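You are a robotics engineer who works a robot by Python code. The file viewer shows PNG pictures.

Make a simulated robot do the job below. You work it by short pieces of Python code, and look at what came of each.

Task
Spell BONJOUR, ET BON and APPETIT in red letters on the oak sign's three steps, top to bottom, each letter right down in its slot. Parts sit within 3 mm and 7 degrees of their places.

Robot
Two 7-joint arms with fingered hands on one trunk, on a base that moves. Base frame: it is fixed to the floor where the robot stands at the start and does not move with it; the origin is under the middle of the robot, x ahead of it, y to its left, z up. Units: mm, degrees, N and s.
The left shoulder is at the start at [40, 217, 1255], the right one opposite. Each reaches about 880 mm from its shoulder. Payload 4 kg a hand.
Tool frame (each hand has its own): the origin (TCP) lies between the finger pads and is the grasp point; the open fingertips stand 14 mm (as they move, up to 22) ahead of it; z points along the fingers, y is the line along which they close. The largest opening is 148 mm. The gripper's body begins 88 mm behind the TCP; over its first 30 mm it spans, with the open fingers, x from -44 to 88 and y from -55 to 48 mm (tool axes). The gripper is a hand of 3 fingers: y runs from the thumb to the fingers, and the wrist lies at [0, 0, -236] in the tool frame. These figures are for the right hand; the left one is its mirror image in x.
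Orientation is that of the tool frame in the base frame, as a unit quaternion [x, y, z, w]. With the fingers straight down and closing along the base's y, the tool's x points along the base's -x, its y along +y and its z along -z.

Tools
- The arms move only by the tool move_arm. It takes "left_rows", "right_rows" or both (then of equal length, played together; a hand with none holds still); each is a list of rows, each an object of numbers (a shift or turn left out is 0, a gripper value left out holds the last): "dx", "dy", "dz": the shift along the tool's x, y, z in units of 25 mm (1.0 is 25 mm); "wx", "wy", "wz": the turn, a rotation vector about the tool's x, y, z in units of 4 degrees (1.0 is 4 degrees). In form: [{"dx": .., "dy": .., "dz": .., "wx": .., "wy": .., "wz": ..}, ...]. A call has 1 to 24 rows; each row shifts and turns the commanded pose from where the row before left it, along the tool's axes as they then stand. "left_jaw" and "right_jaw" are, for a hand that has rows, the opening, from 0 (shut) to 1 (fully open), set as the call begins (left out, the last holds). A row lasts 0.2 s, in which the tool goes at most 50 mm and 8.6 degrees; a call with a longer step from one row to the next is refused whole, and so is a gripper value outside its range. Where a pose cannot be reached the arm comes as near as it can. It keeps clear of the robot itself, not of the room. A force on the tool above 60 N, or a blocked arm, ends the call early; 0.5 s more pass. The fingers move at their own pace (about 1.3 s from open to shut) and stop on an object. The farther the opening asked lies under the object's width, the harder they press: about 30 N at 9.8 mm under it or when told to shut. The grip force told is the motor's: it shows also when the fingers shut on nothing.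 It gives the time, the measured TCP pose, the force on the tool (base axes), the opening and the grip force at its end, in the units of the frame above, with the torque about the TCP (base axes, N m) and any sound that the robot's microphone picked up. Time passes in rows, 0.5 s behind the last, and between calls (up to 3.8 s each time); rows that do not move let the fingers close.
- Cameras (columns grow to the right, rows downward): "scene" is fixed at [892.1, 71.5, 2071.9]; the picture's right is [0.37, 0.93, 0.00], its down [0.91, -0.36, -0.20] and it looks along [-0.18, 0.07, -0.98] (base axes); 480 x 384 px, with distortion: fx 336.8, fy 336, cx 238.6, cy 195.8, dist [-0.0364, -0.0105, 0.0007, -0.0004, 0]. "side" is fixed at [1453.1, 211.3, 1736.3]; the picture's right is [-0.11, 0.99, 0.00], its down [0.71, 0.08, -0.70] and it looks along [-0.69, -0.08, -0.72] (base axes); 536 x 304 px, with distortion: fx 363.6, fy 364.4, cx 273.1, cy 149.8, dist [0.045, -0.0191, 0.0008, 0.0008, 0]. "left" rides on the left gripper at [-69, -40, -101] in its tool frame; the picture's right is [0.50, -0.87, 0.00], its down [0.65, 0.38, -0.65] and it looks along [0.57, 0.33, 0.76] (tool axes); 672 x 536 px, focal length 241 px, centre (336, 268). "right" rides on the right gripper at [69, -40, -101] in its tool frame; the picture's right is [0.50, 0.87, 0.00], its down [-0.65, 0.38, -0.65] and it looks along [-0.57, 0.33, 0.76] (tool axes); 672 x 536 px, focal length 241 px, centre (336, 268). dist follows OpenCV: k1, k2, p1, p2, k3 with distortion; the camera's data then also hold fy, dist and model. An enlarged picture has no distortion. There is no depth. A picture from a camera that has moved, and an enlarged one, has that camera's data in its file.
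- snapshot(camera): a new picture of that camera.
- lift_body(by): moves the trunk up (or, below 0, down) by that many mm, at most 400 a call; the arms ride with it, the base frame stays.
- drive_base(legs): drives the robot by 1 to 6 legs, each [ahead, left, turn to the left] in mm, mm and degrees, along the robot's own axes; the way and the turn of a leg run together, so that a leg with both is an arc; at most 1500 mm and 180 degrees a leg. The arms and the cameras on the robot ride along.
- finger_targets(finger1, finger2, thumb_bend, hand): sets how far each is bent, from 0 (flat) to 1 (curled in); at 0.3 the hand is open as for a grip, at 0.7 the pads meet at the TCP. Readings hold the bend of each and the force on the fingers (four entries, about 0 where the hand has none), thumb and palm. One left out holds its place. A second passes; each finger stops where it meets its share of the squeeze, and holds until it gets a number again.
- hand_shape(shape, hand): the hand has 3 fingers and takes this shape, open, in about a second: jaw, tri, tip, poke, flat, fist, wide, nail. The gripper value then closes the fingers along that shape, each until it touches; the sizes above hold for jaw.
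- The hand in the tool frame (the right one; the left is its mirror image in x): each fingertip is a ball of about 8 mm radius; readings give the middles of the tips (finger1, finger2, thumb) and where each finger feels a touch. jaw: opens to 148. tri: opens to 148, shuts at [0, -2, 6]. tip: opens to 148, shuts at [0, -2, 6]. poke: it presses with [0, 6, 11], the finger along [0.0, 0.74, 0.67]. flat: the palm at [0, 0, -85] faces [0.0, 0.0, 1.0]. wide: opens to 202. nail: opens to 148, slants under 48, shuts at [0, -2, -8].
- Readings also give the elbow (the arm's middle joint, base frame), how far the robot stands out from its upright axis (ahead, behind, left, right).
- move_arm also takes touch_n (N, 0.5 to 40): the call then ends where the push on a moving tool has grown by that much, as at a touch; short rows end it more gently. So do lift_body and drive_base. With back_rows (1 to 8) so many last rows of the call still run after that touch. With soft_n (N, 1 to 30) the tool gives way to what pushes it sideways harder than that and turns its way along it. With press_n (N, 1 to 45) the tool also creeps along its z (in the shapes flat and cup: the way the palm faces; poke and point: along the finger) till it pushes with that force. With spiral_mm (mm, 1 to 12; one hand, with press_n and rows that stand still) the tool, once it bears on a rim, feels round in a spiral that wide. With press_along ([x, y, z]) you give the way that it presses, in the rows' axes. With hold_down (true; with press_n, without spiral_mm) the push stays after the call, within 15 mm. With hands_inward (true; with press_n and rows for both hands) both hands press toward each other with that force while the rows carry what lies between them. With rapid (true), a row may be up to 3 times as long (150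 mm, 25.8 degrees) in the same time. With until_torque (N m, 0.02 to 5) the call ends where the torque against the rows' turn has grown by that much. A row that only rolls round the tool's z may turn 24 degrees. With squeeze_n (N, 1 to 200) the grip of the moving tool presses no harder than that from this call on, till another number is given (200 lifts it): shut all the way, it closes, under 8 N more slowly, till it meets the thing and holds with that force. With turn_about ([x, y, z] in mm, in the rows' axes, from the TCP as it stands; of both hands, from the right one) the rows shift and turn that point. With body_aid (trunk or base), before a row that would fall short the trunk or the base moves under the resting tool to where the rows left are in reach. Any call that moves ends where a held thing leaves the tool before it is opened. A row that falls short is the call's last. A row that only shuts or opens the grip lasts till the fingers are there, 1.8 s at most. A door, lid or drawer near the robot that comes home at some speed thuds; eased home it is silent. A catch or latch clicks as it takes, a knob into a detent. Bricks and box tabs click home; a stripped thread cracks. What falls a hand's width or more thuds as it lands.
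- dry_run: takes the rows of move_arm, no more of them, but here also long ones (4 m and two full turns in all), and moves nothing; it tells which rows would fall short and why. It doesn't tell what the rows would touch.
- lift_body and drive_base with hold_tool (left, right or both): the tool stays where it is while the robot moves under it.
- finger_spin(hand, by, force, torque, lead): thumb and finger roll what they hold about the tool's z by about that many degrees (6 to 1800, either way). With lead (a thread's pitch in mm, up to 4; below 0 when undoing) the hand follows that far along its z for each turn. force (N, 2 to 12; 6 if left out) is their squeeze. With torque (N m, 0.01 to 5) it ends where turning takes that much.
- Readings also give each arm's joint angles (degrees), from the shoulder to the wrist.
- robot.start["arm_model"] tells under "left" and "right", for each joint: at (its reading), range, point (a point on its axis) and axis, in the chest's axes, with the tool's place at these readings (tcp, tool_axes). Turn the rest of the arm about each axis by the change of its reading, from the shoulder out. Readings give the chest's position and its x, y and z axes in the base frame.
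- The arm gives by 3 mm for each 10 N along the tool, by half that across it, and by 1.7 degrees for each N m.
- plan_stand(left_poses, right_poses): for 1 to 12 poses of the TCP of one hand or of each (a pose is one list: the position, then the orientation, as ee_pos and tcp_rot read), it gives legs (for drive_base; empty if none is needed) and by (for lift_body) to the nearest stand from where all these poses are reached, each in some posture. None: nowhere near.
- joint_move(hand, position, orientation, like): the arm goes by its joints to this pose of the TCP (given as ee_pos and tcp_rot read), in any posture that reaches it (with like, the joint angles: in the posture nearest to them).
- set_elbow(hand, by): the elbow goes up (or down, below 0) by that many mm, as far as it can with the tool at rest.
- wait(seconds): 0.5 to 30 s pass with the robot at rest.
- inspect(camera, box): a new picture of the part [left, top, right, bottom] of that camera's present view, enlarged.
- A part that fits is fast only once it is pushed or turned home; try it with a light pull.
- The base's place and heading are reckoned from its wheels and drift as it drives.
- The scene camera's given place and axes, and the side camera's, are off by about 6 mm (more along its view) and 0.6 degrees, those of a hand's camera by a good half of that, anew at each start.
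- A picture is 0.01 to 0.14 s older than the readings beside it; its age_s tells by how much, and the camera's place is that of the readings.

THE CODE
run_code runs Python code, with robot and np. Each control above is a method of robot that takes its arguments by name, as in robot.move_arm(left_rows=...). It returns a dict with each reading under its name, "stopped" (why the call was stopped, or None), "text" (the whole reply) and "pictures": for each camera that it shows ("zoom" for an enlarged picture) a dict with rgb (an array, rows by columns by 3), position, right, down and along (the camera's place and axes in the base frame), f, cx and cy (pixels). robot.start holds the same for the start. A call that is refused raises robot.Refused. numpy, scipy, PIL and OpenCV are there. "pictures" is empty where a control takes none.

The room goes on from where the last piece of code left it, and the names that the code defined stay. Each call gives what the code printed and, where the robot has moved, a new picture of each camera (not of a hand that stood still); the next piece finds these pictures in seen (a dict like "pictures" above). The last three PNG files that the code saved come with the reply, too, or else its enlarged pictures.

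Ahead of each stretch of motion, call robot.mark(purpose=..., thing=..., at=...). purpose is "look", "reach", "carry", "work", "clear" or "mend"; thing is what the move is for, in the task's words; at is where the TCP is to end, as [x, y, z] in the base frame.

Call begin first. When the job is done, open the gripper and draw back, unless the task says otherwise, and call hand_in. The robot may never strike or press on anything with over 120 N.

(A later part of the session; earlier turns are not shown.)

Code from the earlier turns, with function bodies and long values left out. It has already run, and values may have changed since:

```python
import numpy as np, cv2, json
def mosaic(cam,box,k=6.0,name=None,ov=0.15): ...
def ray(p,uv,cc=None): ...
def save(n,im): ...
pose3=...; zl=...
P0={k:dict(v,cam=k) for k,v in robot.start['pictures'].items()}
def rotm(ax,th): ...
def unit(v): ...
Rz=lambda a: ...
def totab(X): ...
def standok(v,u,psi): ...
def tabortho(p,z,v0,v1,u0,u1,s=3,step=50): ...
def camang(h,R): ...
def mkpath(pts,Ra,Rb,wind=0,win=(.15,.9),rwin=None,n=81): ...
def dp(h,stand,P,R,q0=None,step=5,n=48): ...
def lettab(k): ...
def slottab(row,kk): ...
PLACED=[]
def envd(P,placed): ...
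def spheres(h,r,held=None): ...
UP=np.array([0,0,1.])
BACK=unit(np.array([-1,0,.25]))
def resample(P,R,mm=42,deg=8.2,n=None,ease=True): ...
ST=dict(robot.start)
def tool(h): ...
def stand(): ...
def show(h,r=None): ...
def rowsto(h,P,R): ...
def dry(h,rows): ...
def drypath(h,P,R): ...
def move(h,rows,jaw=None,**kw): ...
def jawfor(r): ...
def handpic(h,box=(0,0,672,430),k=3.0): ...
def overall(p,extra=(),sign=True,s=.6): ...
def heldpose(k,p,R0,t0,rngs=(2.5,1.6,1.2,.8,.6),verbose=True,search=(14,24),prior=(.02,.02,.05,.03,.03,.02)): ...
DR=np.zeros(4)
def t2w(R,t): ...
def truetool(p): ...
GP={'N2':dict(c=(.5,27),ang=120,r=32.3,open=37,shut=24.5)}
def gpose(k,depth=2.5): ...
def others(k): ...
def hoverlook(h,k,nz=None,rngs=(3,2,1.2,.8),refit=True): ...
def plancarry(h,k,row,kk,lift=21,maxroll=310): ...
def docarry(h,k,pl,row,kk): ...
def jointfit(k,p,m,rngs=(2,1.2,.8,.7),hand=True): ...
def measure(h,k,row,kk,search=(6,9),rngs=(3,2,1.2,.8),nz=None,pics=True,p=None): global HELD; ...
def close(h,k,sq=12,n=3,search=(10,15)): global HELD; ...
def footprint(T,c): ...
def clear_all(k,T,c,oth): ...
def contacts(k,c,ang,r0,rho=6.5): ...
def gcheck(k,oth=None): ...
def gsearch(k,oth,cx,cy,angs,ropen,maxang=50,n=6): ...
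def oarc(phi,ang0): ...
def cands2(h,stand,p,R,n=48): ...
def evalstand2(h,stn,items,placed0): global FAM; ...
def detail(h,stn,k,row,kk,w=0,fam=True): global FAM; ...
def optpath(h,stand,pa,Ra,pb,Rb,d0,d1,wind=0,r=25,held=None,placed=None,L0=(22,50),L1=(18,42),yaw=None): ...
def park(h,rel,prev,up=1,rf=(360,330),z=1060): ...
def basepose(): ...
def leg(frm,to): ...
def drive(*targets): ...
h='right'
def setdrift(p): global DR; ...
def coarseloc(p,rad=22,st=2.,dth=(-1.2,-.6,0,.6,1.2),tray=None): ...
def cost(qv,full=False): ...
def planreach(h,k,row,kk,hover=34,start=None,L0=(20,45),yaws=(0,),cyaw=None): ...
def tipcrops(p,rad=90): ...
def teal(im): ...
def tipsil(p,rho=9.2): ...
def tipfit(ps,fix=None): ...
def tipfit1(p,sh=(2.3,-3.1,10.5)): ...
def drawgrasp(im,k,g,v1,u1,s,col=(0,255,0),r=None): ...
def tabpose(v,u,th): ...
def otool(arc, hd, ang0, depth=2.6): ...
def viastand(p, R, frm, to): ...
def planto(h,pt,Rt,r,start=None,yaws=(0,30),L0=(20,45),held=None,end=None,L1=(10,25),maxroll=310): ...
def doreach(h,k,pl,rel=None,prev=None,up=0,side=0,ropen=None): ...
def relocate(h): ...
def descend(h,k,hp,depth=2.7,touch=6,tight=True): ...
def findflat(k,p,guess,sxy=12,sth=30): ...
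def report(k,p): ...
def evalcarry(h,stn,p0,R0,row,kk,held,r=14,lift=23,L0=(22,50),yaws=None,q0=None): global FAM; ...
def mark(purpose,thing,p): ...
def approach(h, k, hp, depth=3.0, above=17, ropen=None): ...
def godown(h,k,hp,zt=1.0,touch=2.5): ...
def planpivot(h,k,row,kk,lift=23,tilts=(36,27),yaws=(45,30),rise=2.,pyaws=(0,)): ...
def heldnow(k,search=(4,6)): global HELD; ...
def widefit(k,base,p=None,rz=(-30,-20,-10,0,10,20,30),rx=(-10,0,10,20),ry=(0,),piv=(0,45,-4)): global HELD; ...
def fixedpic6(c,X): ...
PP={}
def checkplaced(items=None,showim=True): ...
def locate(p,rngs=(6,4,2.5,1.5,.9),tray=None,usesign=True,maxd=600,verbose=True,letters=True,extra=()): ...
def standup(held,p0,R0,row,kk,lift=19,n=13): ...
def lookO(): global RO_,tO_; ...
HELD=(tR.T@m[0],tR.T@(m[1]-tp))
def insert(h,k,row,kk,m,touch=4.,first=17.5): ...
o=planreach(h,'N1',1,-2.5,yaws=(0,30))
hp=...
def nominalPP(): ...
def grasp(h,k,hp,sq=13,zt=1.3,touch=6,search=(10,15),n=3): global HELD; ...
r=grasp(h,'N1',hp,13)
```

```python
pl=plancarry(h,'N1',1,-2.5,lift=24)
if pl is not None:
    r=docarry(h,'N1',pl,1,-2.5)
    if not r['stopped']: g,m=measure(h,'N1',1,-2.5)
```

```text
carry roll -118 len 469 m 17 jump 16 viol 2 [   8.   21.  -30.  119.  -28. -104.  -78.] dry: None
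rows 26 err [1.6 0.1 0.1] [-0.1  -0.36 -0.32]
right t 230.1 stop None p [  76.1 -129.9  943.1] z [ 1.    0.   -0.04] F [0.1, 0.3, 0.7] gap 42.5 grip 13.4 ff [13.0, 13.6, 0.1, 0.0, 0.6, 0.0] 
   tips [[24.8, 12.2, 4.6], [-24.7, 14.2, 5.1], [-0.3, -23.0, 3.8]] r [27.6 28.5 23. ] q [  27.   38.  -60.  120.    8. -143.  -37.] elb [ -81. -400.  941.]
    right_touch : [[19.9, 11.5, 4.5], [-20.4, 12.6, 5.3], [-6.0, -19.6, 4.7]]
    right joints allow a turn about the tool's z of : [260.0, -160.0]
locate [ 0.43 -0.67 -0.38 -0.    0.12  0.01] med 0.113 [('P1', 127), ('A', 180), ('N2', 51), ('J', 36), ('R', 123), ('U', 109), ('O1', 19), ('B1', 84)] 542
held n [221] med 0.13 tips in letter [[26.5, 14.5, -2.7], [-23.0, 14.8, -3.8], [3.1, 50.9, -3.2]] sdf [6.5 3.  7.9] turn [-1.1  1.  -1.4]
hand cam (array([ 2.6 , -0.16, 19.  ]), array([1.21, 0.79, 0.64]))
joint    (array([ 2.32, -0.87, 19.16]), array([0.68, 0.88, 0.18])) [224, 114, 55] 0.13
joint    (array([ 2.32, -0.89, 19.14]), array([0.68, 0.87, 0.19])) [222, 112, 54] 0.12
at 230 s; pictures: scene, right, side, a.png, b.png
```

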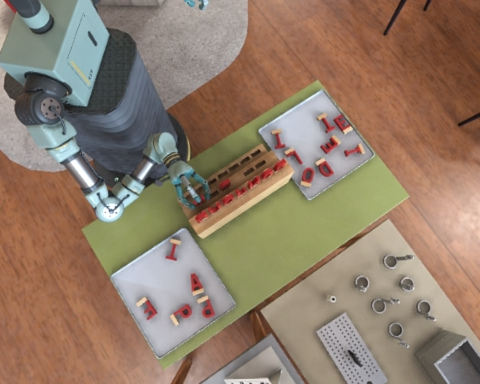

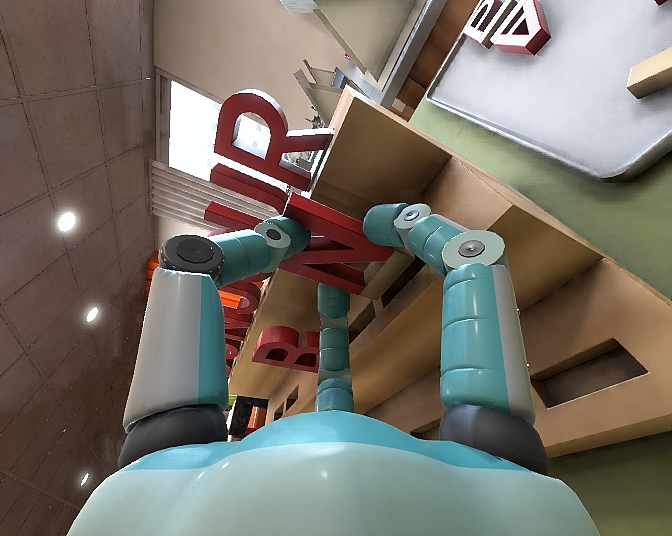

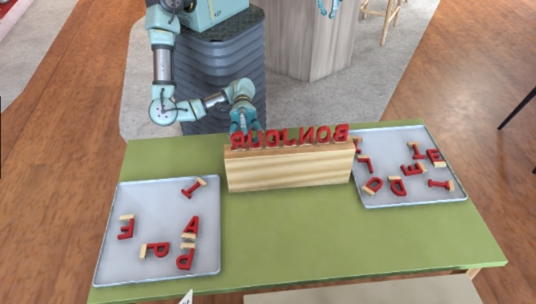

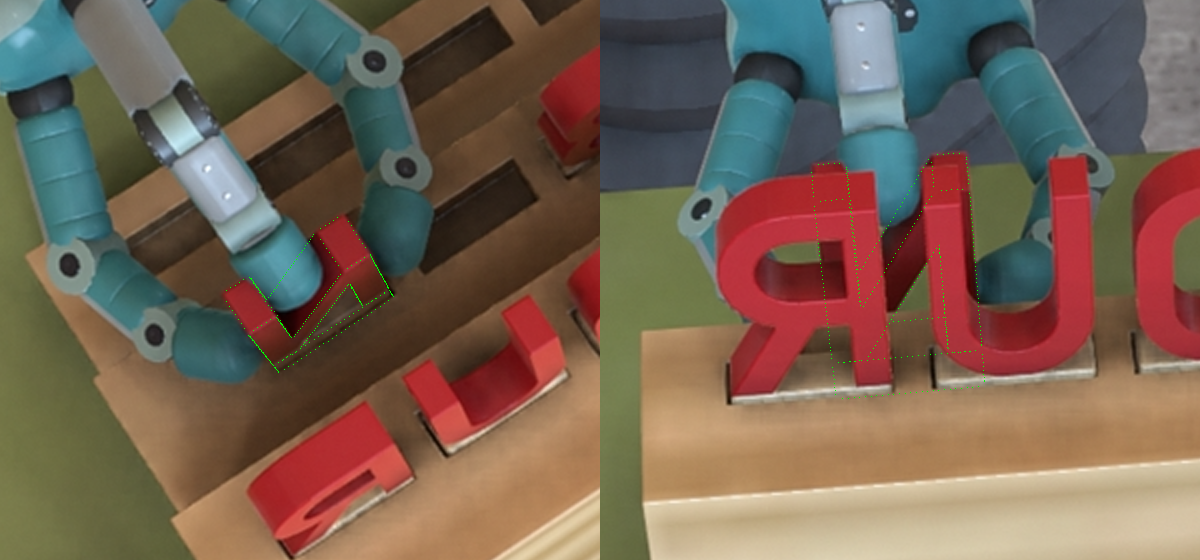

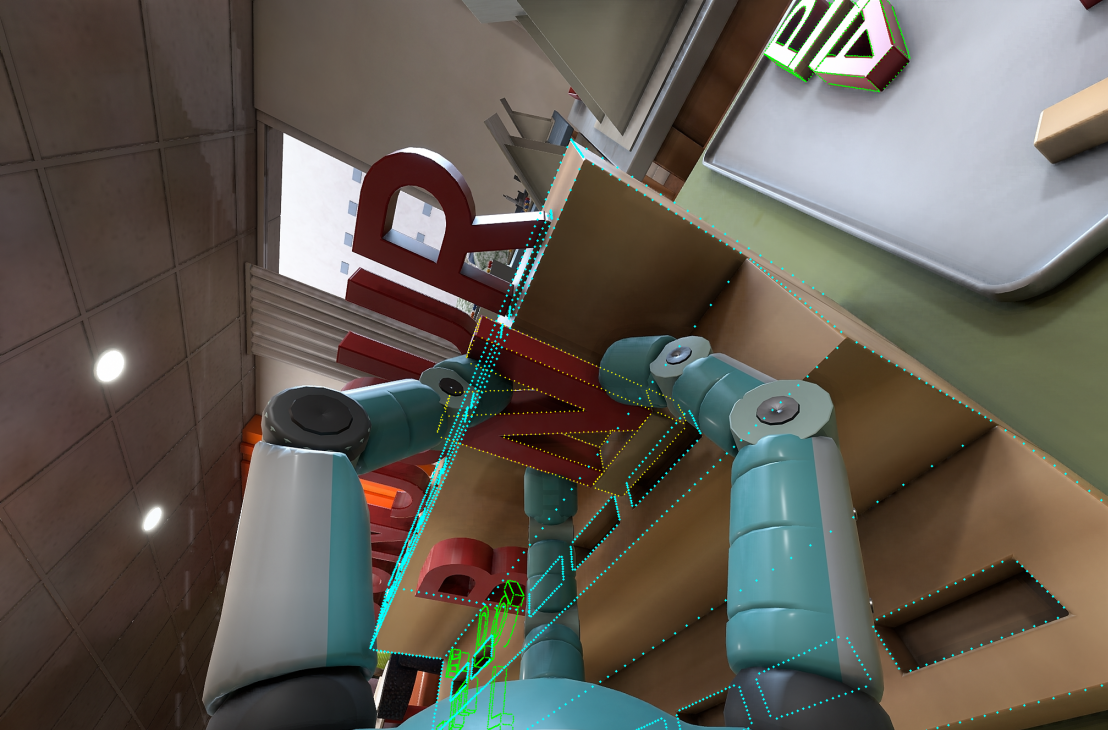

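```python
r=insert(h,'N1',1,-2.5,m)
g,m=measure(h,'N1',1,-2.5,nz=g['nz'],search=None)
```

```text
right t 233.4 stop stopped in row 14 (right hand): the force on the tool changed by as much as was asked; the commanded pose now lies on the row's line, as far along as the tool got p [  74.6 -127.7  927. ] z [ 1.    0.   -0.03] F [0.5, 1.0, -0.2] gap 42.5 grip 12.9 ff [8.9, 10.4, 0.0, 0.0, 4.7, 0.0] 
   tips [[24.5, 8.6, 4.2], [-26.1, 11.8, 4.8], [0.0, -20.5, 2.6]] r [26.  28.6 20.5] q [  26.   37.  -62.  117.    6. -142.  -36.] elb [ -86. -398.  936.]
    right_touch : [[19.2, 8.5, 4.1], [-19.8, 10.1, 5.9], [-2.4, -20.0, 1.5]]
    right joints allow a turn about the tool's z of : [270.0, -160.0]
    stopped in row 14 (right hand) : the force on the tool changed by as much as was asked; the commanded pose now lies on the row's line, as far along as the tool got
left to seat [1.5 0.8 1.2]
locate [ 1.4   0.87  0.21 -0.01 -0.03  0.  ] med 0.12 [('P1', 116), ('A', 168), ('T1', 47), ('R', 117), ('U', 121), ('B1', 56)] 416
held n [199] med 0.07 tips in letter [[25.9, 13.7, -3.6], [-24.8, 14.8, -4.7], [3.9, 44.8, -4.5]] sdf [5.9 4.8 6. ] turn [2.7 0.5 1.7]
hand cam (array([1.34, 0.97, 5.35]), array([-1.77, -2.76,  0.88]))
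joint    (array([0.64, 0.21, 5.56]), array([-1.86, -2.82,  0.18])) [176, 77, 36] 0.14
joint    (array([-0.15, -0.26,  5.76]), array([-2.3 , -2.06,  0.05])) [180, 75, 38] 0.13
at 233 s; pictures: scene, right, side, a.png, b.png
```

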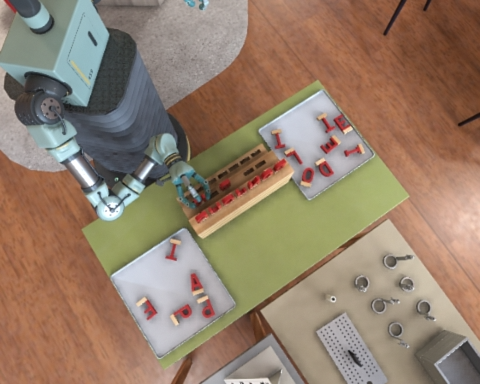

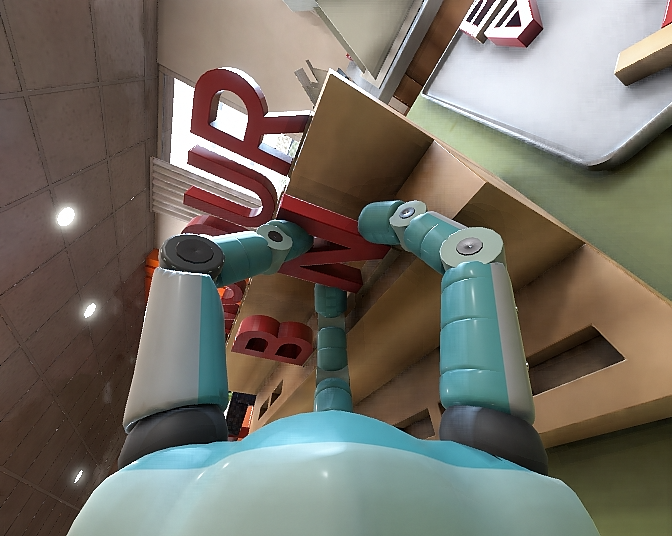

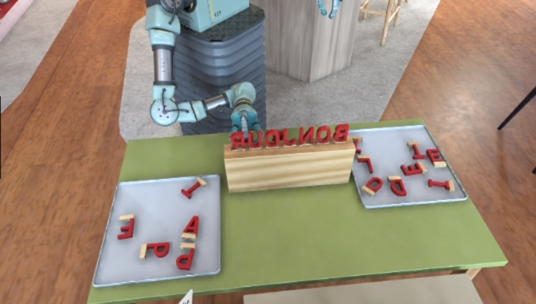

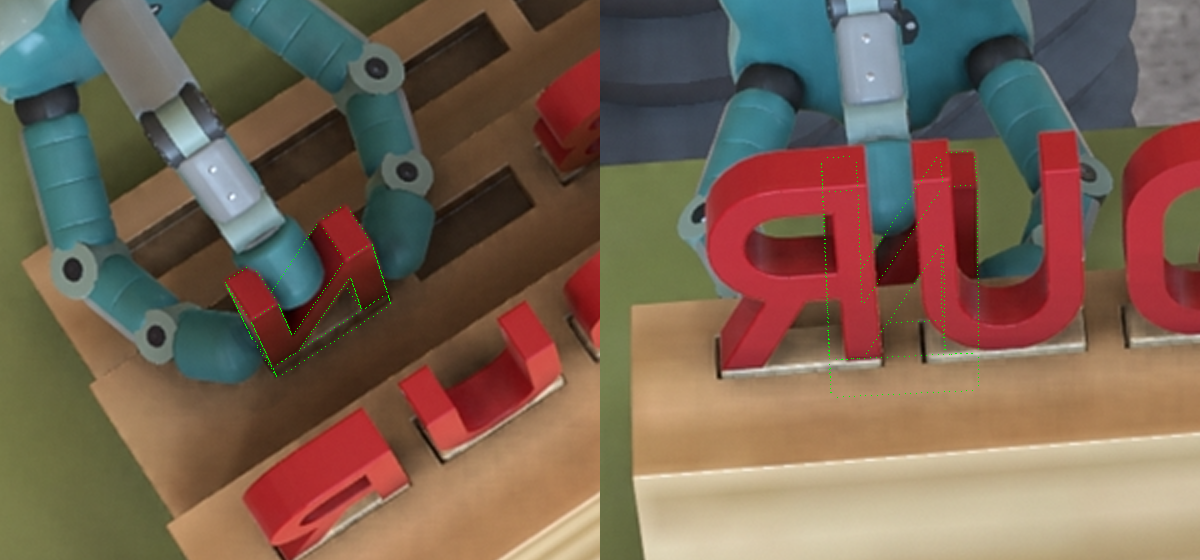

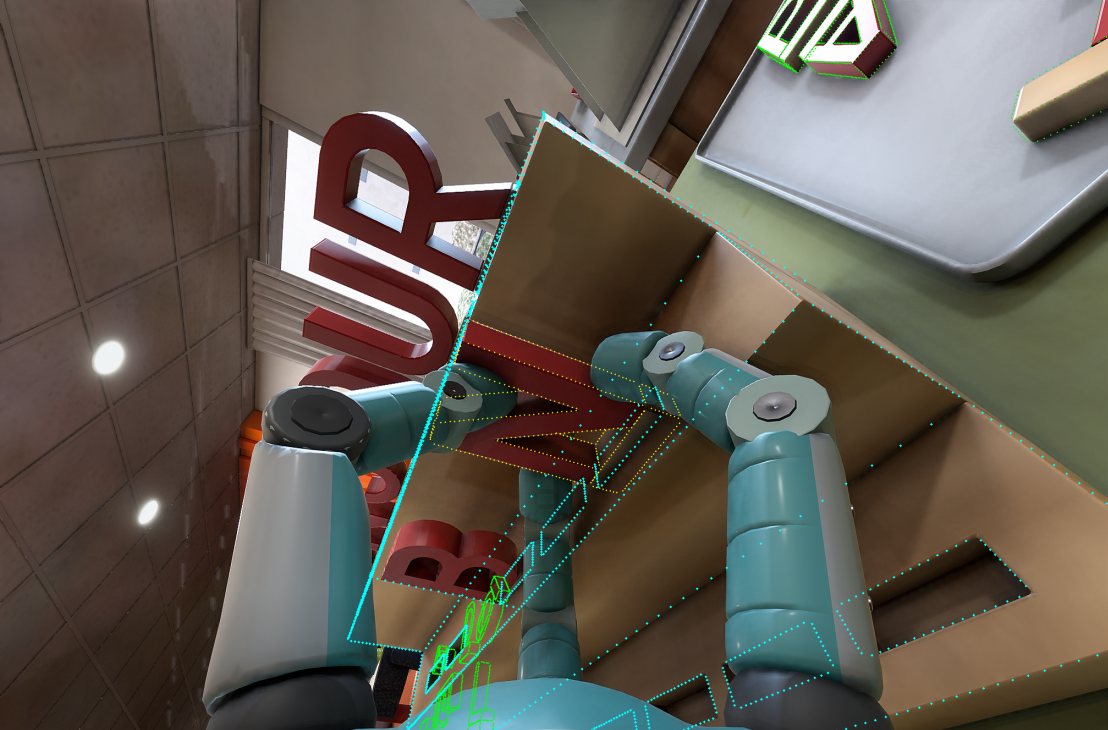

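```python
sl=mosaic('scene',(250,80,385,210),k=6,ov=.08); sl['cam']='scene'
GP['E1']=dict(c=(-2,39.5),ang=6,r=26,open=32,shut=21); GP['E2']=dict(GP['E1'])
for k in('T1','T2','T3','I'): GP[k]=dict(c=(0,51.3),ang=0,r=15,open=21,shut=10)
GP['O2']=dict(c=(0,57.4),ang=180,r=13.5,open=18.4,shut=11.5)
im=tabortho(sl,zl,-70,300,200,560,s=2.9)
for k in('E1','T2','O2','T3','I','E2'): drawgrasp(im,k,GP[k],300,560,2.9); gcheck(k)
save('a',im)
```

```text
E1 open tips [[1.3, 71.3], [23.9, 20.7], [-31.2, 26.5]] own [3.3 3.  3.2] tray [18.1 16.9 24.5] contacts [[1.0, 66.0, 27.0, 6.0], [20.0, 23.0, 27.0, 18.0], [-26.0, 29.0, 27.0, 24.0]]
T2 open tips [[0.0, 72.3], [18.2, 40.8], [-18.2, 40.8]] own [4.3 2.2 2.2] tray [-1.9 35.8  6. ] contacts [[0.0, 66.0, 15.0, 0.0], [12.0, 45.0, 14.0, 52.0], [-12.0, 45.0, 14.0, 52.0]]
O2 open tips [[0.0, 39.0], [-15.9, 66.6], [15.9, 66.6]] own [3.1 2.9 2.9] tray [36.6  5.9  1.1] contacts [[0.0, 45.0, 13.0, 0.0], [-11.0, 64.0, 13.0, 37.0], [11.0, 64.0, 13.0, 37.0]]
T3 open tips [[0.0, 72.3], [18.2, 40.8], [-18.2, 40.8]] own [4.3 2.2 2.2] tray [ 1.7  9.7 28. ] contacts [[0.0, 66.0, 15.0, 0.0], [12.0, 45.0, 14.0, 52.0], [-12.0, 45.0, 14.0, 52.0]]
I open tips [[0.0, 72.3], [18.2, 40.8], [-18.2, 40.8]] own [4.3 3.9 3.9] tray [31.6 26.9 32.8] contacts [[0.0, 66.0, 15.0, 0.0], [12.0, 45.0, 14.0, 50.0], [-12.0, 45.0, 14.0, 50.0]]
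E2 open tips [[1.3, 71.3], [23.9, 20.7], [-31.2, 26.5]] own [3.3 3.  3.2] tray [ 11.9 -11.7  -5.7] contacts [[1.0, 66.0, 27.0, 6.0], [20.0, 23.0, 27.0, 18.0], [-26.0, 29.0, 27.0, 24.0]]
at 233 s; pictures: a.png
```

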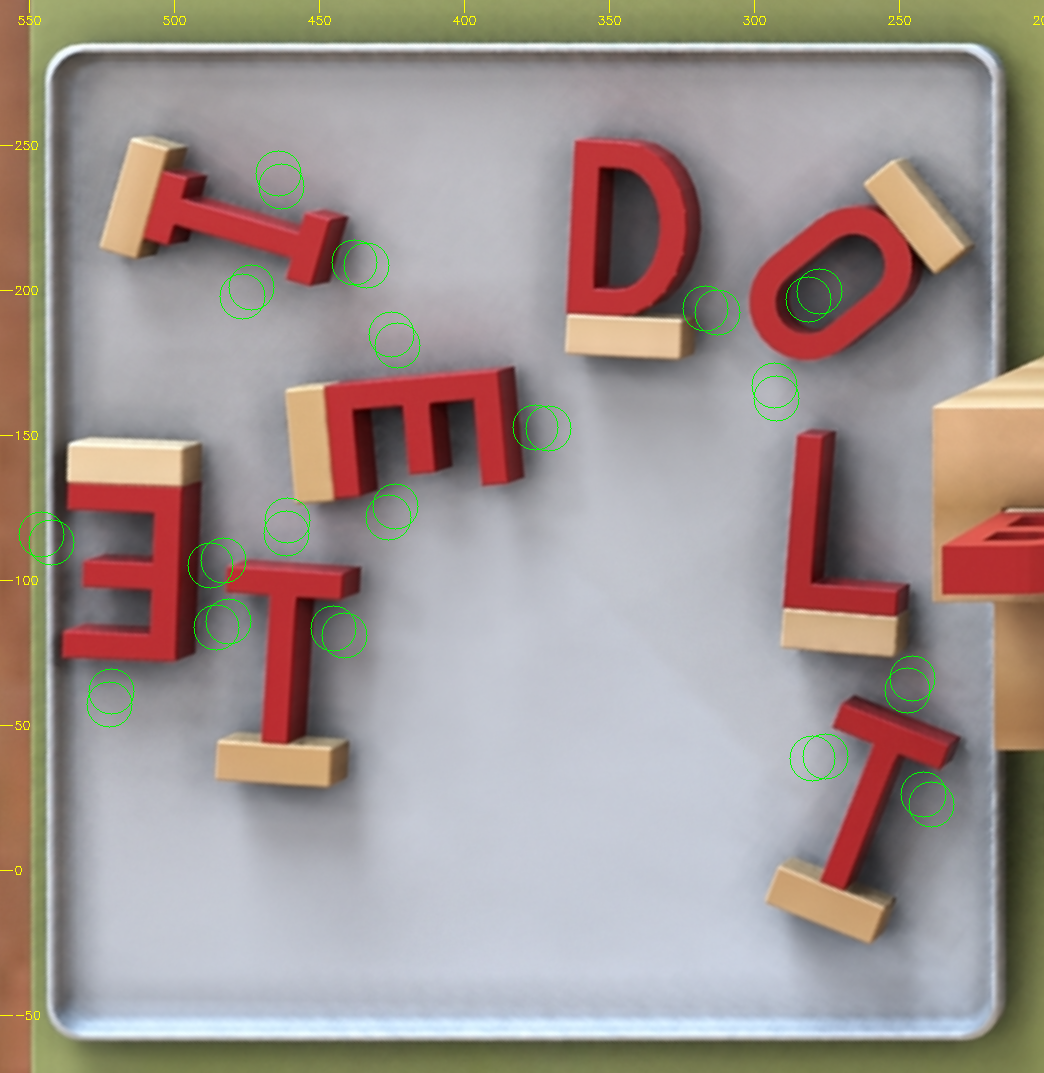

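```python
import time
pl1=PLACED+[('N1',1,-2.5)]; itemsL=[('E1',1,2.5),('T2',1,1.5),('O2',1,-1.5),('T3',0,-3),('I',0,-2),('E2',0,0)]
E2save=pose3['E2'].copy(); pose3['E2']=tabpose(132.7,497,87.9); YAW=30; t0=time.time()
for stn in [(-540,240,-45,1200),(-560,200,-45,1200),(-580,180,-40,1200),(-560,260,-55,1200),(-600,200,-45,1200),(-580,120,-35,1200)]:
    evalstand2('left',stn,itemsL,pl1)
print(time.time()-t0)
```

```text
(-540, 240, -45, 1200) E1: m1 j339 roll-84 q7 162>-61 | T2: m19 j18 roll-3 q7 -120>-53 | O2: m19 j29 roll-231 q7 -152>142 | T3: m12 j19 roll-21 q7 -94>-7 | I: m10 j21 roll253 q7 126>-10 | E2: m15 j23 roll177 q7 42>-41
(-560, 200, -45, 1200) E1: m19 j27 roll275 q7 150>-46 | T2: m19 j49 roll-3 q7 -129>-67 | O2: m11 j28 roll-231 q7 -160>133 | T3: m14 j16 roll-21 q7 -100>-7 | I: m14 j23 roll253 q7 112>-14 | E2: m17 j39 roll177 q7 40>-44
(-580, 180, -40, 1200) E1: m19 j32 roll275 q7 144>-70 | T2: m19 j31 roll-3 q7 -126>-43 | O2: m0 j23 roll128 q7 168>136 | T3: m16 j16 roll-21 q7 -108>-5 | I: - | E2: m19 j40 roll177 q7 39>-50
(-560, 260, -55, 1200) E1: - | T2: m19 j24 roll-3 q7 -133>-52 | O2: m19 j29 roll-231 q7 -152>127 | T3: m14 j18 roll-21 q7 -94>-15 | I: m15 j21 roll253 q7 116>-22 | E2: m17 j25 roll177 q7 52>-48
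(-600, 200, -45, 1200) E1: m19 j30 roll275 q7 143>-62 | T2: m19 j36 roll-3 q7 -128>-70 | O2: m0 j20 roll128 q7 167>142 | T3: m17 j16 roll-21 q7 -109>-12 | I: - | E2: m19 j39 roll177 q7 37>-58
(-580, 120, -35, 1200) E1: m19 j47 roll275 q7 135>-39 | T2: - | O2: m5 j22 roll128 q7 162>143 | T3: m15 j15 roll-21 q7 -114>-6 | I: - | E2: m19 j44 roll177 q7 35>-62
115.35642695426941
at 233 s; pictures: none, as the robot has not moved
```

```python
GP['E1'].update(ang=126,shut=22.5); GP['E2'].update(shut=22.5); GP['I'].update(ang=120)
def oring(phi): a=np.radians(phi); return dict(c=(17.4*np.sin(a),40+17.4*np.cos(a)),ang=180+phi,r=13.5,open=18.4,shut=11.5)
for phi in(-12,-8,0,8): GP['O2']=oring(phi); gcheck('O2')
GP['O2']=oring(-8)
for stn in [(-565,195,-43,1200),(-555,190,-40,1200),(-570,210,-46,1200),(-570,210,-46,1240)]:
    evalstand2('left',stn,itemsL,pl1)
```

```text
O2 open tips [[0.2, 39.0], [-21.1, 62.7], [10.1, 69.3]] own [2. 3. 3.] tray [36.5  2.8  1.8] contacts [[-1.0, 45.0, 13.0, 3.0], [-16.0, 61.0, 13.0, 35.0], [6.0, 66.0, 13.0, 36.0]]
O2 open tips [[0.1, 39.0], [-19.5, 64.1], [12.1, 68.6]] own [2.4 3.  3.1] tray [36.5  3.2  1.1] contacts [[-1.0, 45.0, 13.0, 2.0], [-14.0, 62.0, 13.0, 31.0], [8.0, 65.0, 13.0, 36.0]]
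O2 open tips [[0.0, 39.0], [-15.9, 66.6], [15.9, 66.6]] own [3.1 2.9 2.9] tray [36.6  5.9  1.1] contacts [[0.0, 45.0, 13.0, 0.0], [-11.0, 64.0, 13.0, 37.0], [11.0, 64.0, 13.0, 37.0]]
O2 open tips [[-0.1, 39.0], [-12.1, 68.6], [19.5, 64.1]] own [2.4 3.1 3. ] tray [36.6  9.9  3.6] contacts [[1.0, 45.0, 13.0, 2.0], [-8.0, 65.0, 13.0, 36.0], [14.0, 62.0, 13.0, 31.0]]
(-565, 195, -43, 1200) E1: - | T2: m19 j35 roll-3 q7 -128>-68 | O2: m16 j28 roll-231 q7 -155>139 | T3: m15 j16 roll-21 q7 -102>-5 | I: m12 j23 roll253 q7 -13>-138 | E2: m19 j22 roll177 q7 35>-46
(-555, 190, -40, 1200) E1: m13 j34 roll-84 q7 34>148 | T2: - | O2: m18 j29 roll-231 q7 -153>148 | T3: m12 j17 roll-21 q7 -101>-6 | I: m12 j23 roll253 q7 -9>-130 | E2: m19 j16 roll177 q7 42>-47
(-570, 210, -46, 1200) E1: m9 j33 roll275 q7 30>-155 | T2: m19 j34 roll-3 q7 -130>-48 | O2: m18 j29 roll-231 q7 -153>139 | T3: m14 j17 roll-21 q7 -101>-11 | I: m15 j23 roll253 q7 -10>-138 | E2: m19 j16 roll177 q7 36>-45
(-570, 210, -46, 1240) E1: m6 j40 roll-84 q7 27>153 | T2: - | O2: m11 j30 roll-231 q7 -160>146 | T3: m9 j18 roll-21 q7 -105>-10 | I: - | E2: m18 j44 roll177 q7 34>-54
at 233 s; pictures: none, as the robot has not moved
```

```python
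pose3['E2']=E2save.copy(); PLACED.append(('N1',1,-2.5)); YAW=15
r=park(h,36.5,'N1',up=3.5)
checkplaced(); nominalPP(); print(ST['left_joint angles'],ST['right_joint angles'],stand())
```

```text
0 6.0 58.0 [ 103.   68.  -88.  126.  146. -123.  -31.] 7.370951211278321 row 8, 9, 10, 11, 12, 13, 14 (row 8: the arm would meet the robot's body; short by 9.0 mm and 3.0 degrees; another posture of the arm reaches the last pose; with body_aid the robot looks for a place from which the rows are in reach)
-40 5.0 56.0 [ 103.   68.  -88.  126.  146. -123.  -71.] 7.16131166626219 row 9, 10, 11, 12, 13, 14, 15 (row 9: the arm would meet the robot's body; short by 10.0 mm and 4.0 degrees; another posture of the arm reaches the last pose; with body_aid the robot looks for a place from which the rows are in reach)
40 6.0 61.0 [ 103.   68.  -88.  126.  146. -123.    9.] 7.424168318588869 row 9, 10, 11, 12, 13, 14, 15, 16 (row 9: the arm would meet the robot's body; short by 16.0 mm and 6.0 degrees; another posture of the arm reaches the last pose; with body_aid the robot looks for a place from which the rows are in reach)
placed N1 [1.3 0.5 2.1] [-0.8  0.2 -2.3] [96] 0.07
[93.0, 68.8, -73.6, 126.4, 151.0, -132.3, 5.7] [26.5, 37.2, -62.1, 116.7, 5.7, -141.9, -35.7] (np.float64(-512.7278046595211), np.float64(-238.4352971548917), np.float64(45.33625007537877), np.float64(1204.2))
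at 233 s; pictures: scene, side, c.png
```

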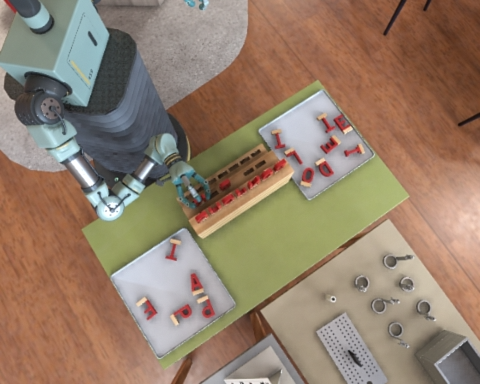

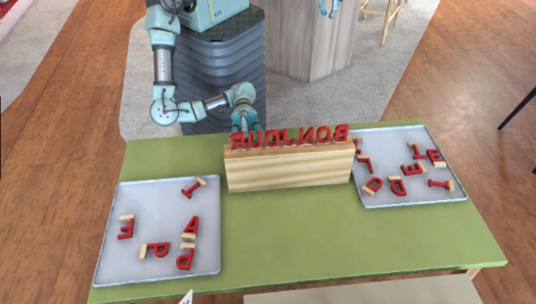

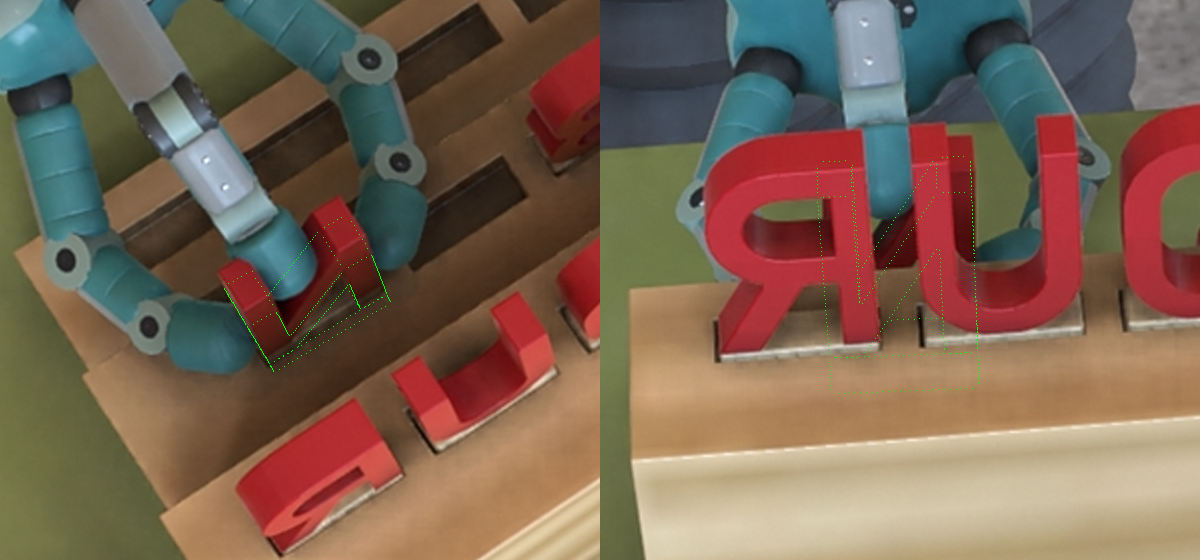

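```python
from scipy.interpolate import CubicSpline
def backoff(h,d,yaw=0,up=0,side=0,n=8,pitch=0):
    p0,R0=tool(h); p1=p0+[0,side,up]; C=np.array([p1,p1+[-45,0,0],p1+[min(-50,d[0]*.8),d[1]*.15,d[2]*.3],p1+d]); t=np.linspace(0,1,n+1)[1:]; t=.5*t+.5*(3*t**2-2*t**3)
    B=np.stack([(1-t)**3,3*t*(1-t)**2,3*t*t*(1-t),t**3],1); a=np.clip((t-.2)/.8,0,1)
    P=np.vstack([p0+(p1-p0)*.6,p1,B@C]); R=np.array([R0,R0]+[Rz(yaw*x)@rotm(np.array([0,1.,0]),np.radians(pitch*x))@R0 for x in a]); return P,R
def sweepclear(h,p,R,frm,to,r=36):
    SP,SR=spheres(h,r); out=[]; l=leg(np.array(frm[:3]),np.array(to[:3])); th=np.radians(l[2])
    for s in np.linspace(0,1,21):
        a=th*s; d=np.array(l[:2])*s if abs(a)<1e-6 else np.array([[np.sin(a),np.cos(a)-1],[1-np.cos(a),np.sin(a)]])@l[:2]/th
        st=np.r_[np.array(frm[:2])+(Rz(frm[2])@np.r_[d,0])[:2],frm[2]+l[2]*s]; q,Q=viastand(p,R,st,frm); out.append(((envd(q+SP@Q.T,PLACED)-SR).min(),st[0],standok(*st)))
    return 'min clear %.0f, nearest v %.0f, stand ok %s'%(min(o_[0] for o_ in out),max(o_[1] for o_ in out),all(o_[2] for o_ in out))
STL=(-562,200,-44,1204)
for d,yw in(([-90,-50,30],10),([-90,-80,40],20),([-100,-30,30],0)):
    P,R=backoff(h,np.array(d,float),yw,up=3.5); print(d,yw,dry(h,rowsto(h,P,R)),sweepclear(h,P[-1],R[-1],stand(),STL))
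print('left',sweepclear('left',*tool('left'),stand(),STL,r=18))
```

```text
[-90, -50, 30] 10 None min clear 66, nearest v -513, stand ok True
[-90, -80, 40] 20 row 10 (row 10: joint 4 at its end (1 is at the shoulder); short by 14.0 mm and 2.0 degrees; the last pose is in reach with the trunk moved by 50.0 mm; with body_aid the robot looks for a place from which the rows are in reach) min clear 77, nearest v -513, stand ok True
[-100, -30, 30] 0 None min clear 78, nearest v -513, stand ok True
left min clear 178, nearest v -513, stand ok True
at 233 s; pictures: scene, side
```

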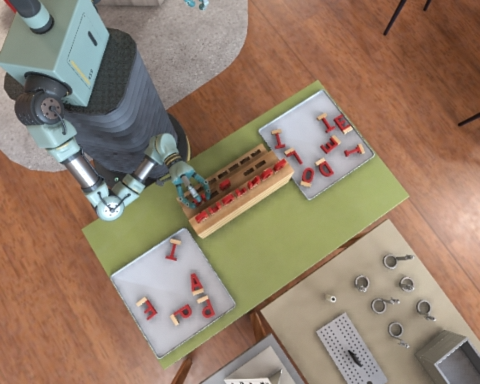

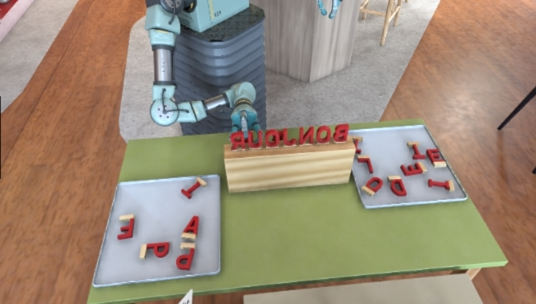

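```python
P,R=backoff(h,np.array([-90,-40,28.]),7,up=3.5,n=7); rows=rowsto(h,P,R); d_=dry(h,rows); print(d_)
if d_ is None:
    mark('clear','letter N',P[-1]); r=move(h,rows,jawfor(36.5)); show(h,r)
checkplaced(); nominalPP()
for uv in([310,80],[280,72],[345,70],[400,45]):
    c,d=ray(P0['side'],np.array([uv],float)); X=c+d[0]*(-c[2]/d[0][2]); print(uv,totab(X).round())
```

```text
None
right t 235.8 stop None p [ -16.  -167.9  959.2] z [ 0.99  0.12 -0.03] F [-0.3, -0.2, -0.1] gap 57.4 grip 0.1 ff [0.0, 0.1, 0.0, 0.0, 0.0, 0.0] 
   tips [[32.6, 17.8, 6.1], [-31.1, 16.4, 6.0], [-0.4, -35.7, 5.4]] r [37.1 35.2 35.7] q [  13.   37.  -61.  137.   -7. -145.  -47.] elb [-133. -444.  910.]
    right joints allow a turn about the tool's z of : [250.0, -140.0]
placed N1 [-0.3  0.8  2. ] [ 0.3  0.  -0. ] [105] 0.09
[310, 80] [-1533.   427.     0.]
[280, 72] [-1674.   196.     0.]
[345, 70] [-1644.   747.     0.]
[400, 45] [-1991.  1350.     0.]
at 236 s; pictures: scene, right, side, c.png
```

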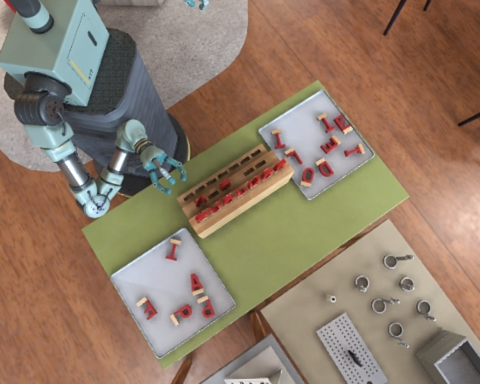

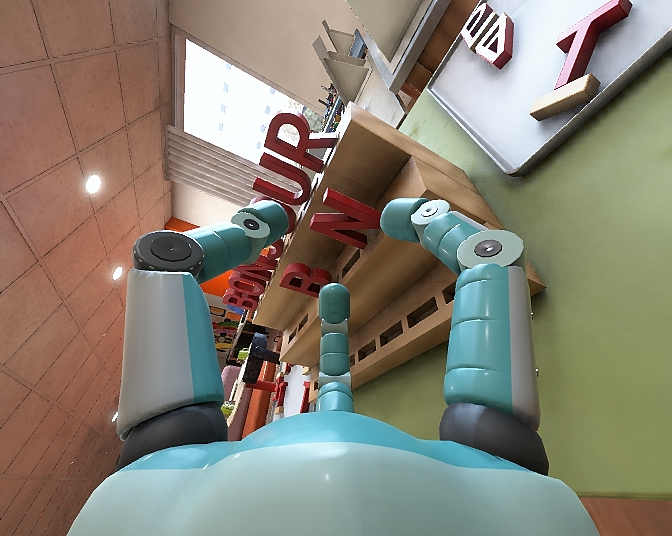

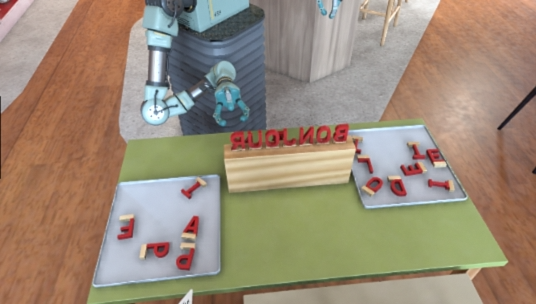

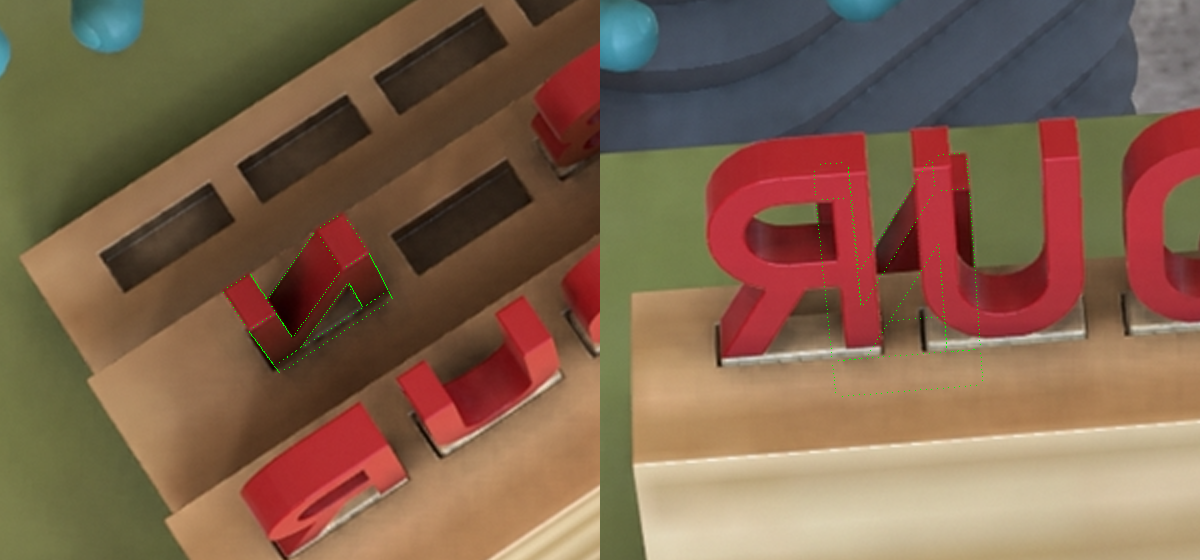

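```python
h='left'; pt,Rt=gpose('E1'); Ra,ta=lettab('E1'); mark('reach','letter E',ta+Ra@pt)
r=drive(STL[:3]); hp=relocate(h); save('a',overall(hp,[(k[0],)+v for k,v in PP.items()],s=.5)); print(tool(h)[0],stand())
```

```text
legs [[-50.0, 495.0, -89.0]] -> [-563.3  195.5  -44.  1203.7] None
coarse (np.float64(4.005024221547712), -0.6, array([ 6., -8.,  0.]), np.float64(2.016296488614522)) 1403
drift [0.12 4.84 0.   0.01] nz [ 0. -0.  0.  0.  0.  0.]
locate [-0.92  1.57 -0.1  -0.01  0.11  0.03] med 0.148 [('O2', 339), ('L', 269), ('T3', 257), ('B2', 109), ('R', 89), ('U', 17), ('B1', 119), ('N1', 137)] 806
drift [0.07 3.19 0.   0.05] nz [-0.19  0.7  -0.85 -0.01  0.08  0.07]
[ -76.84  192.01 1059.9 ] (np.float64(-567.5095797156006), np.float64(197.90206408093903), np.float64(-43.305230361761396), np.float64(1203.7000000000003))
at 240 s; pictures: scene, right, left, side, a.png
```

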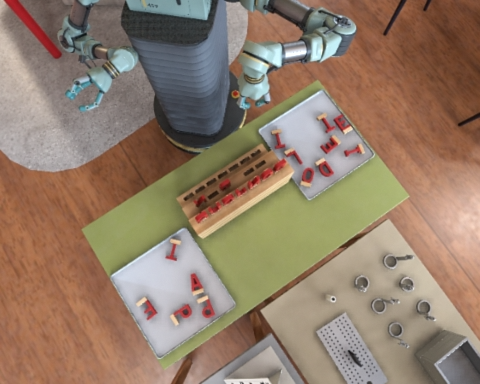

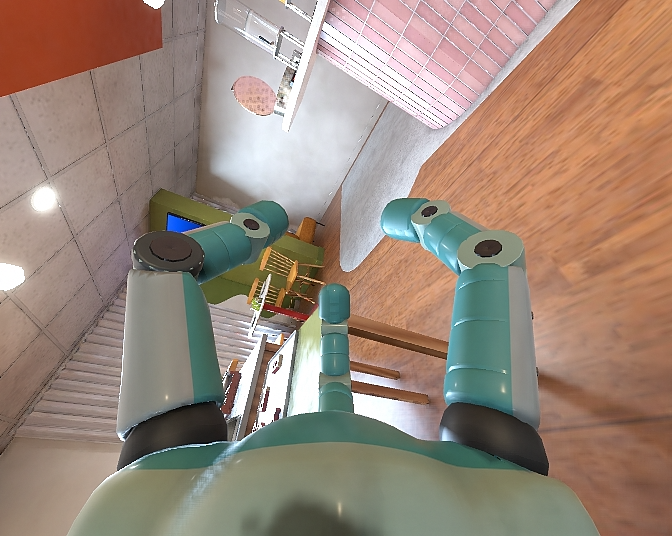

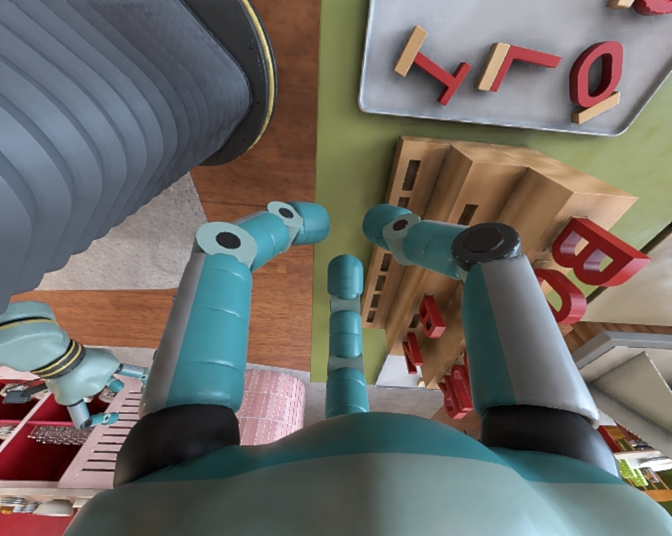

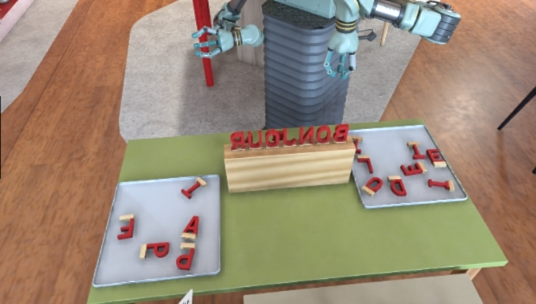

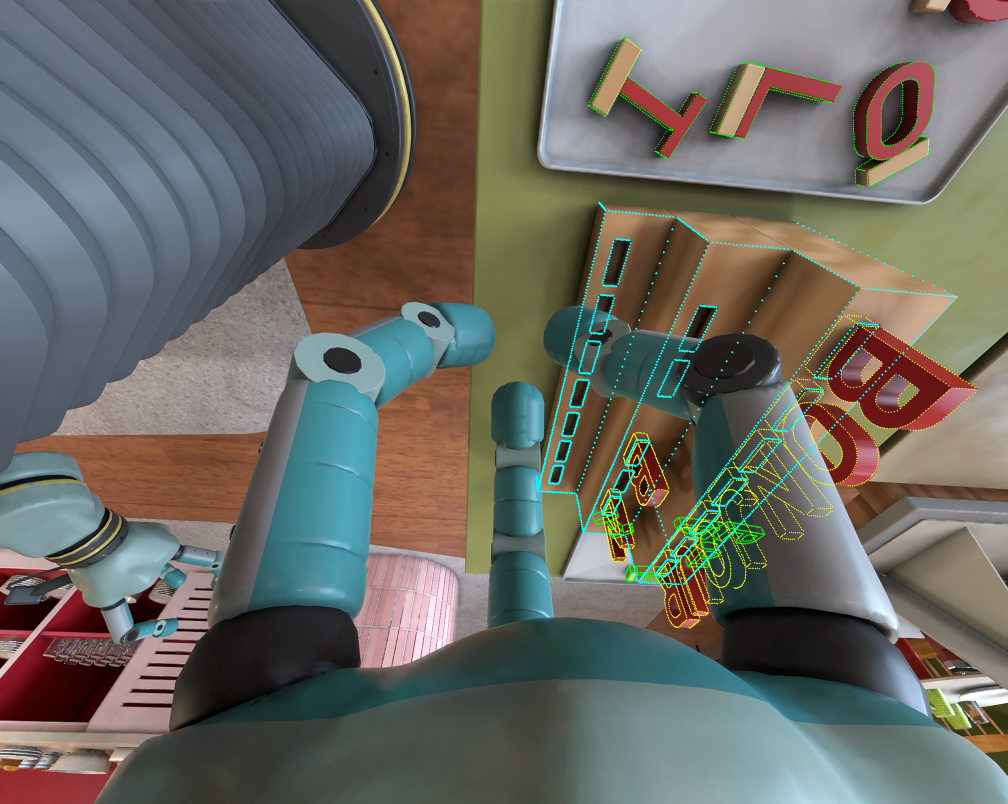

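```python
def planreach(h,k,row,kk,hover=34,start=None,L0=(20,45),yaws=(0,30),cyaws=(30,15),show_=3):
    start=np.array([-1,0,0.]) if start is None else unit(np.array(start,float))
    pt,Rt=gpose(k); Ra,ta=lettab(k); ph=ta+Ra@pt+[0,0,hover]; p0,R0=tool(h); stn=stand(); q0=np.array(ST[h+'_joint angles']); o=[]
    Rb,tb=slottab(row,kk); pb=tb+Rb@pt+[0,0,21]; r1=mkpath([p0,ph],R0,Ra@Rt,0,n=2)[2]; r2=mkpath([p0,ph],Ra@Rt,Rb@Rt,0,n=2)[2]
    cs=[(cy,optpath(h,stn,ph-[0,0,hover],Ra@Rt,pb,Rb@Rt,UP,BACK,w,r=GP[k]['r'],held=(pt,Rt),yaw=cy)) for w in(-1,0,1) if abs(r2+360*w)<310 for cy in cyaws]
    for w in(-1,0,1):
      for yw in yaws:
        if abs(r1+360*w)>310: continue
        pl=optpath(h,stn,p0,R0,ph,Ra@Rt,start,UP,w,r=GP[k]['open'],L0=L0,L1=(10,25),yaw=yw); d=dp(h,stn,pl['P'],pl['R'],q0=q0,step=10)
        if d is None or d['jump']>90: continue
        for cy,c in cs:
            d2=dp(h,stn,c['P'],c['R'],q0=d['q'][-1],step=10)
            if d2 and d2['jump']<90: o.append((d['cost']+d2['cost']+2*(abs(pl['roll'])+abs(c['roll'])),pl,d,c,d2,yw,cy))
    o.sort(key=lambda x:x[0]); out=[]
    for c_,pl,d,c,d2,yw,cy in o[:show_]:
        a=resample(pl['P'],pl['R'],n=11,ease=False); b=resample(c['P'],c['R'],n=13,ease=False); pl['dry']=drypath(h,pl['P'],pl['R']); da=dry(h,rowsto(h,np.vstack([a[0],b[0]]),np.concatenate([a[1],b[1]])))
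        print('cost %d | reach yaw %d roll %d m %d j %d viol %.0f n %d'%(c_,yw,pl['roll'],d['m'],d['jump'],pl['viol'],len(resample(pl['P'],pl['R'])[0])),d['q'][-1].round(),'| carry yaw %d roll %d m %d j %d'%(cy,c['roll'],d2['m'],d2['jump']),d2['q'][-1].round(),'\n    dry',pl['dry'],'| all',da)
        if pl['dry'] is None and da is None: out.append((c_,pl,cy)); break
    print('cam',round(camang(h,Rt)),'ok' if out else 'NONE'); return out
for a in(126,6):
    GP['E1']['ang']=a; o=planreach(h,'E1',1,2.5,start=(.5,.8,-.2),L0=(10,25),yaws=(0,))
```

```text
cost 6118 | reach yaw 0 roll -114 m 15 j 9 viol 0 n 17 [  24.   70.  -17.   69.  106. -111.   35.] | carry yaw 15 roll -84 m 19 j 13 [  6.  20. -17. 117. -33. -84. 142.] 
    dry None | all None
cam 66 ok
cost 8856 | reach yaw 0 roll -234 m 15 j 10 viol 0 n 31 [  24.   70.  -17.   69.  106. -111.  155.] | carry yaw 15 roll 275 m 18 j 19 [  8.  25. -22. 117. -29. -92. -91.] 
    dry None | all None
cam -54 ok
at 240 s; pictures: scene, side
```

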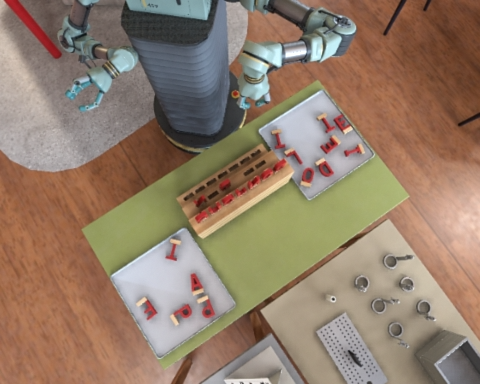

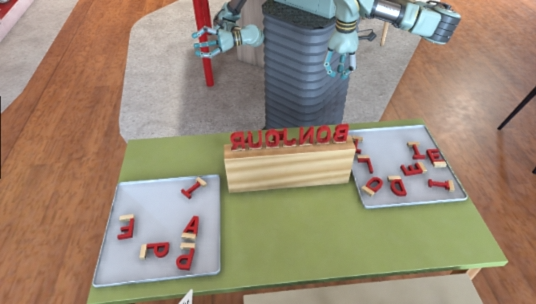

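```python
GP['E1']['ang']=126; o=planreach(h,'E1',1,2.5,start=(.5,.8,-.2),L0=(10,25),yaws=(0,)); YAW=o[0][2]
r=doreach(h,'E1',o[0][1])
if not r['stopped']: hp=hoverlook(h,'E1'); report('E1',hp)
```

```text
cost 6118 | reach yaw 0 roll -114 m 15 j 9 viol 0 n 17 [  24.   70.  -17.   69.  106. -111.   35.] | carry yaw 15 roll -84 m 19 j 13 [  6.  20. -17. 117. -33. -84. 142.] 
    dry None | all None
cam 66 ok
left t 244.8 stop None p [152.8 408.6 854.9] z [-0.01 -0.   -1.  ] F [0.1, -0.3, 0.7] gap 47.7 grip 0.0 ff [0.0, 0.0, 0.0, 0.0, 0.0, 0.0] 
   tips [[-28.3, 16.1, 5.6], [27.3, 15.7, 5.9], [0.3, -31.7, 5.4]] r [32.6 31.5 31.7] q [ 64.  81. -80.  72. 117. -88.  28.] elb [ -88.  531. 1171.]
    left joints allow a turn about the tool's z of : [200.0, -140.0]
err [-0.1  1.3  1.6]
locate [-1.83 -1.71 -2.97 -0.01  0.19  0.05] med 0.137 [('I', 196), ('D', 26), ('O2', 335), ('E1', 194), ('L', 81), ('E2', 104), ('T2', 239)] 0
letter refit [190] [0.46 0.2  0.98] 0.33
true-read [-2.14 -2.79  1.17] [0.16 0.08 0.09]
E1 at [146.3 446.1 816.8] heading -83.8 tips in letter [[4.3, 72.8, 33.6], [-28.9, 28.2, 33.2], [25.2, 21.2, 34.0]] tcp [ 0.1 40.5 39.2]
at 245 s; pictures: scene, left, side, a.png
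```

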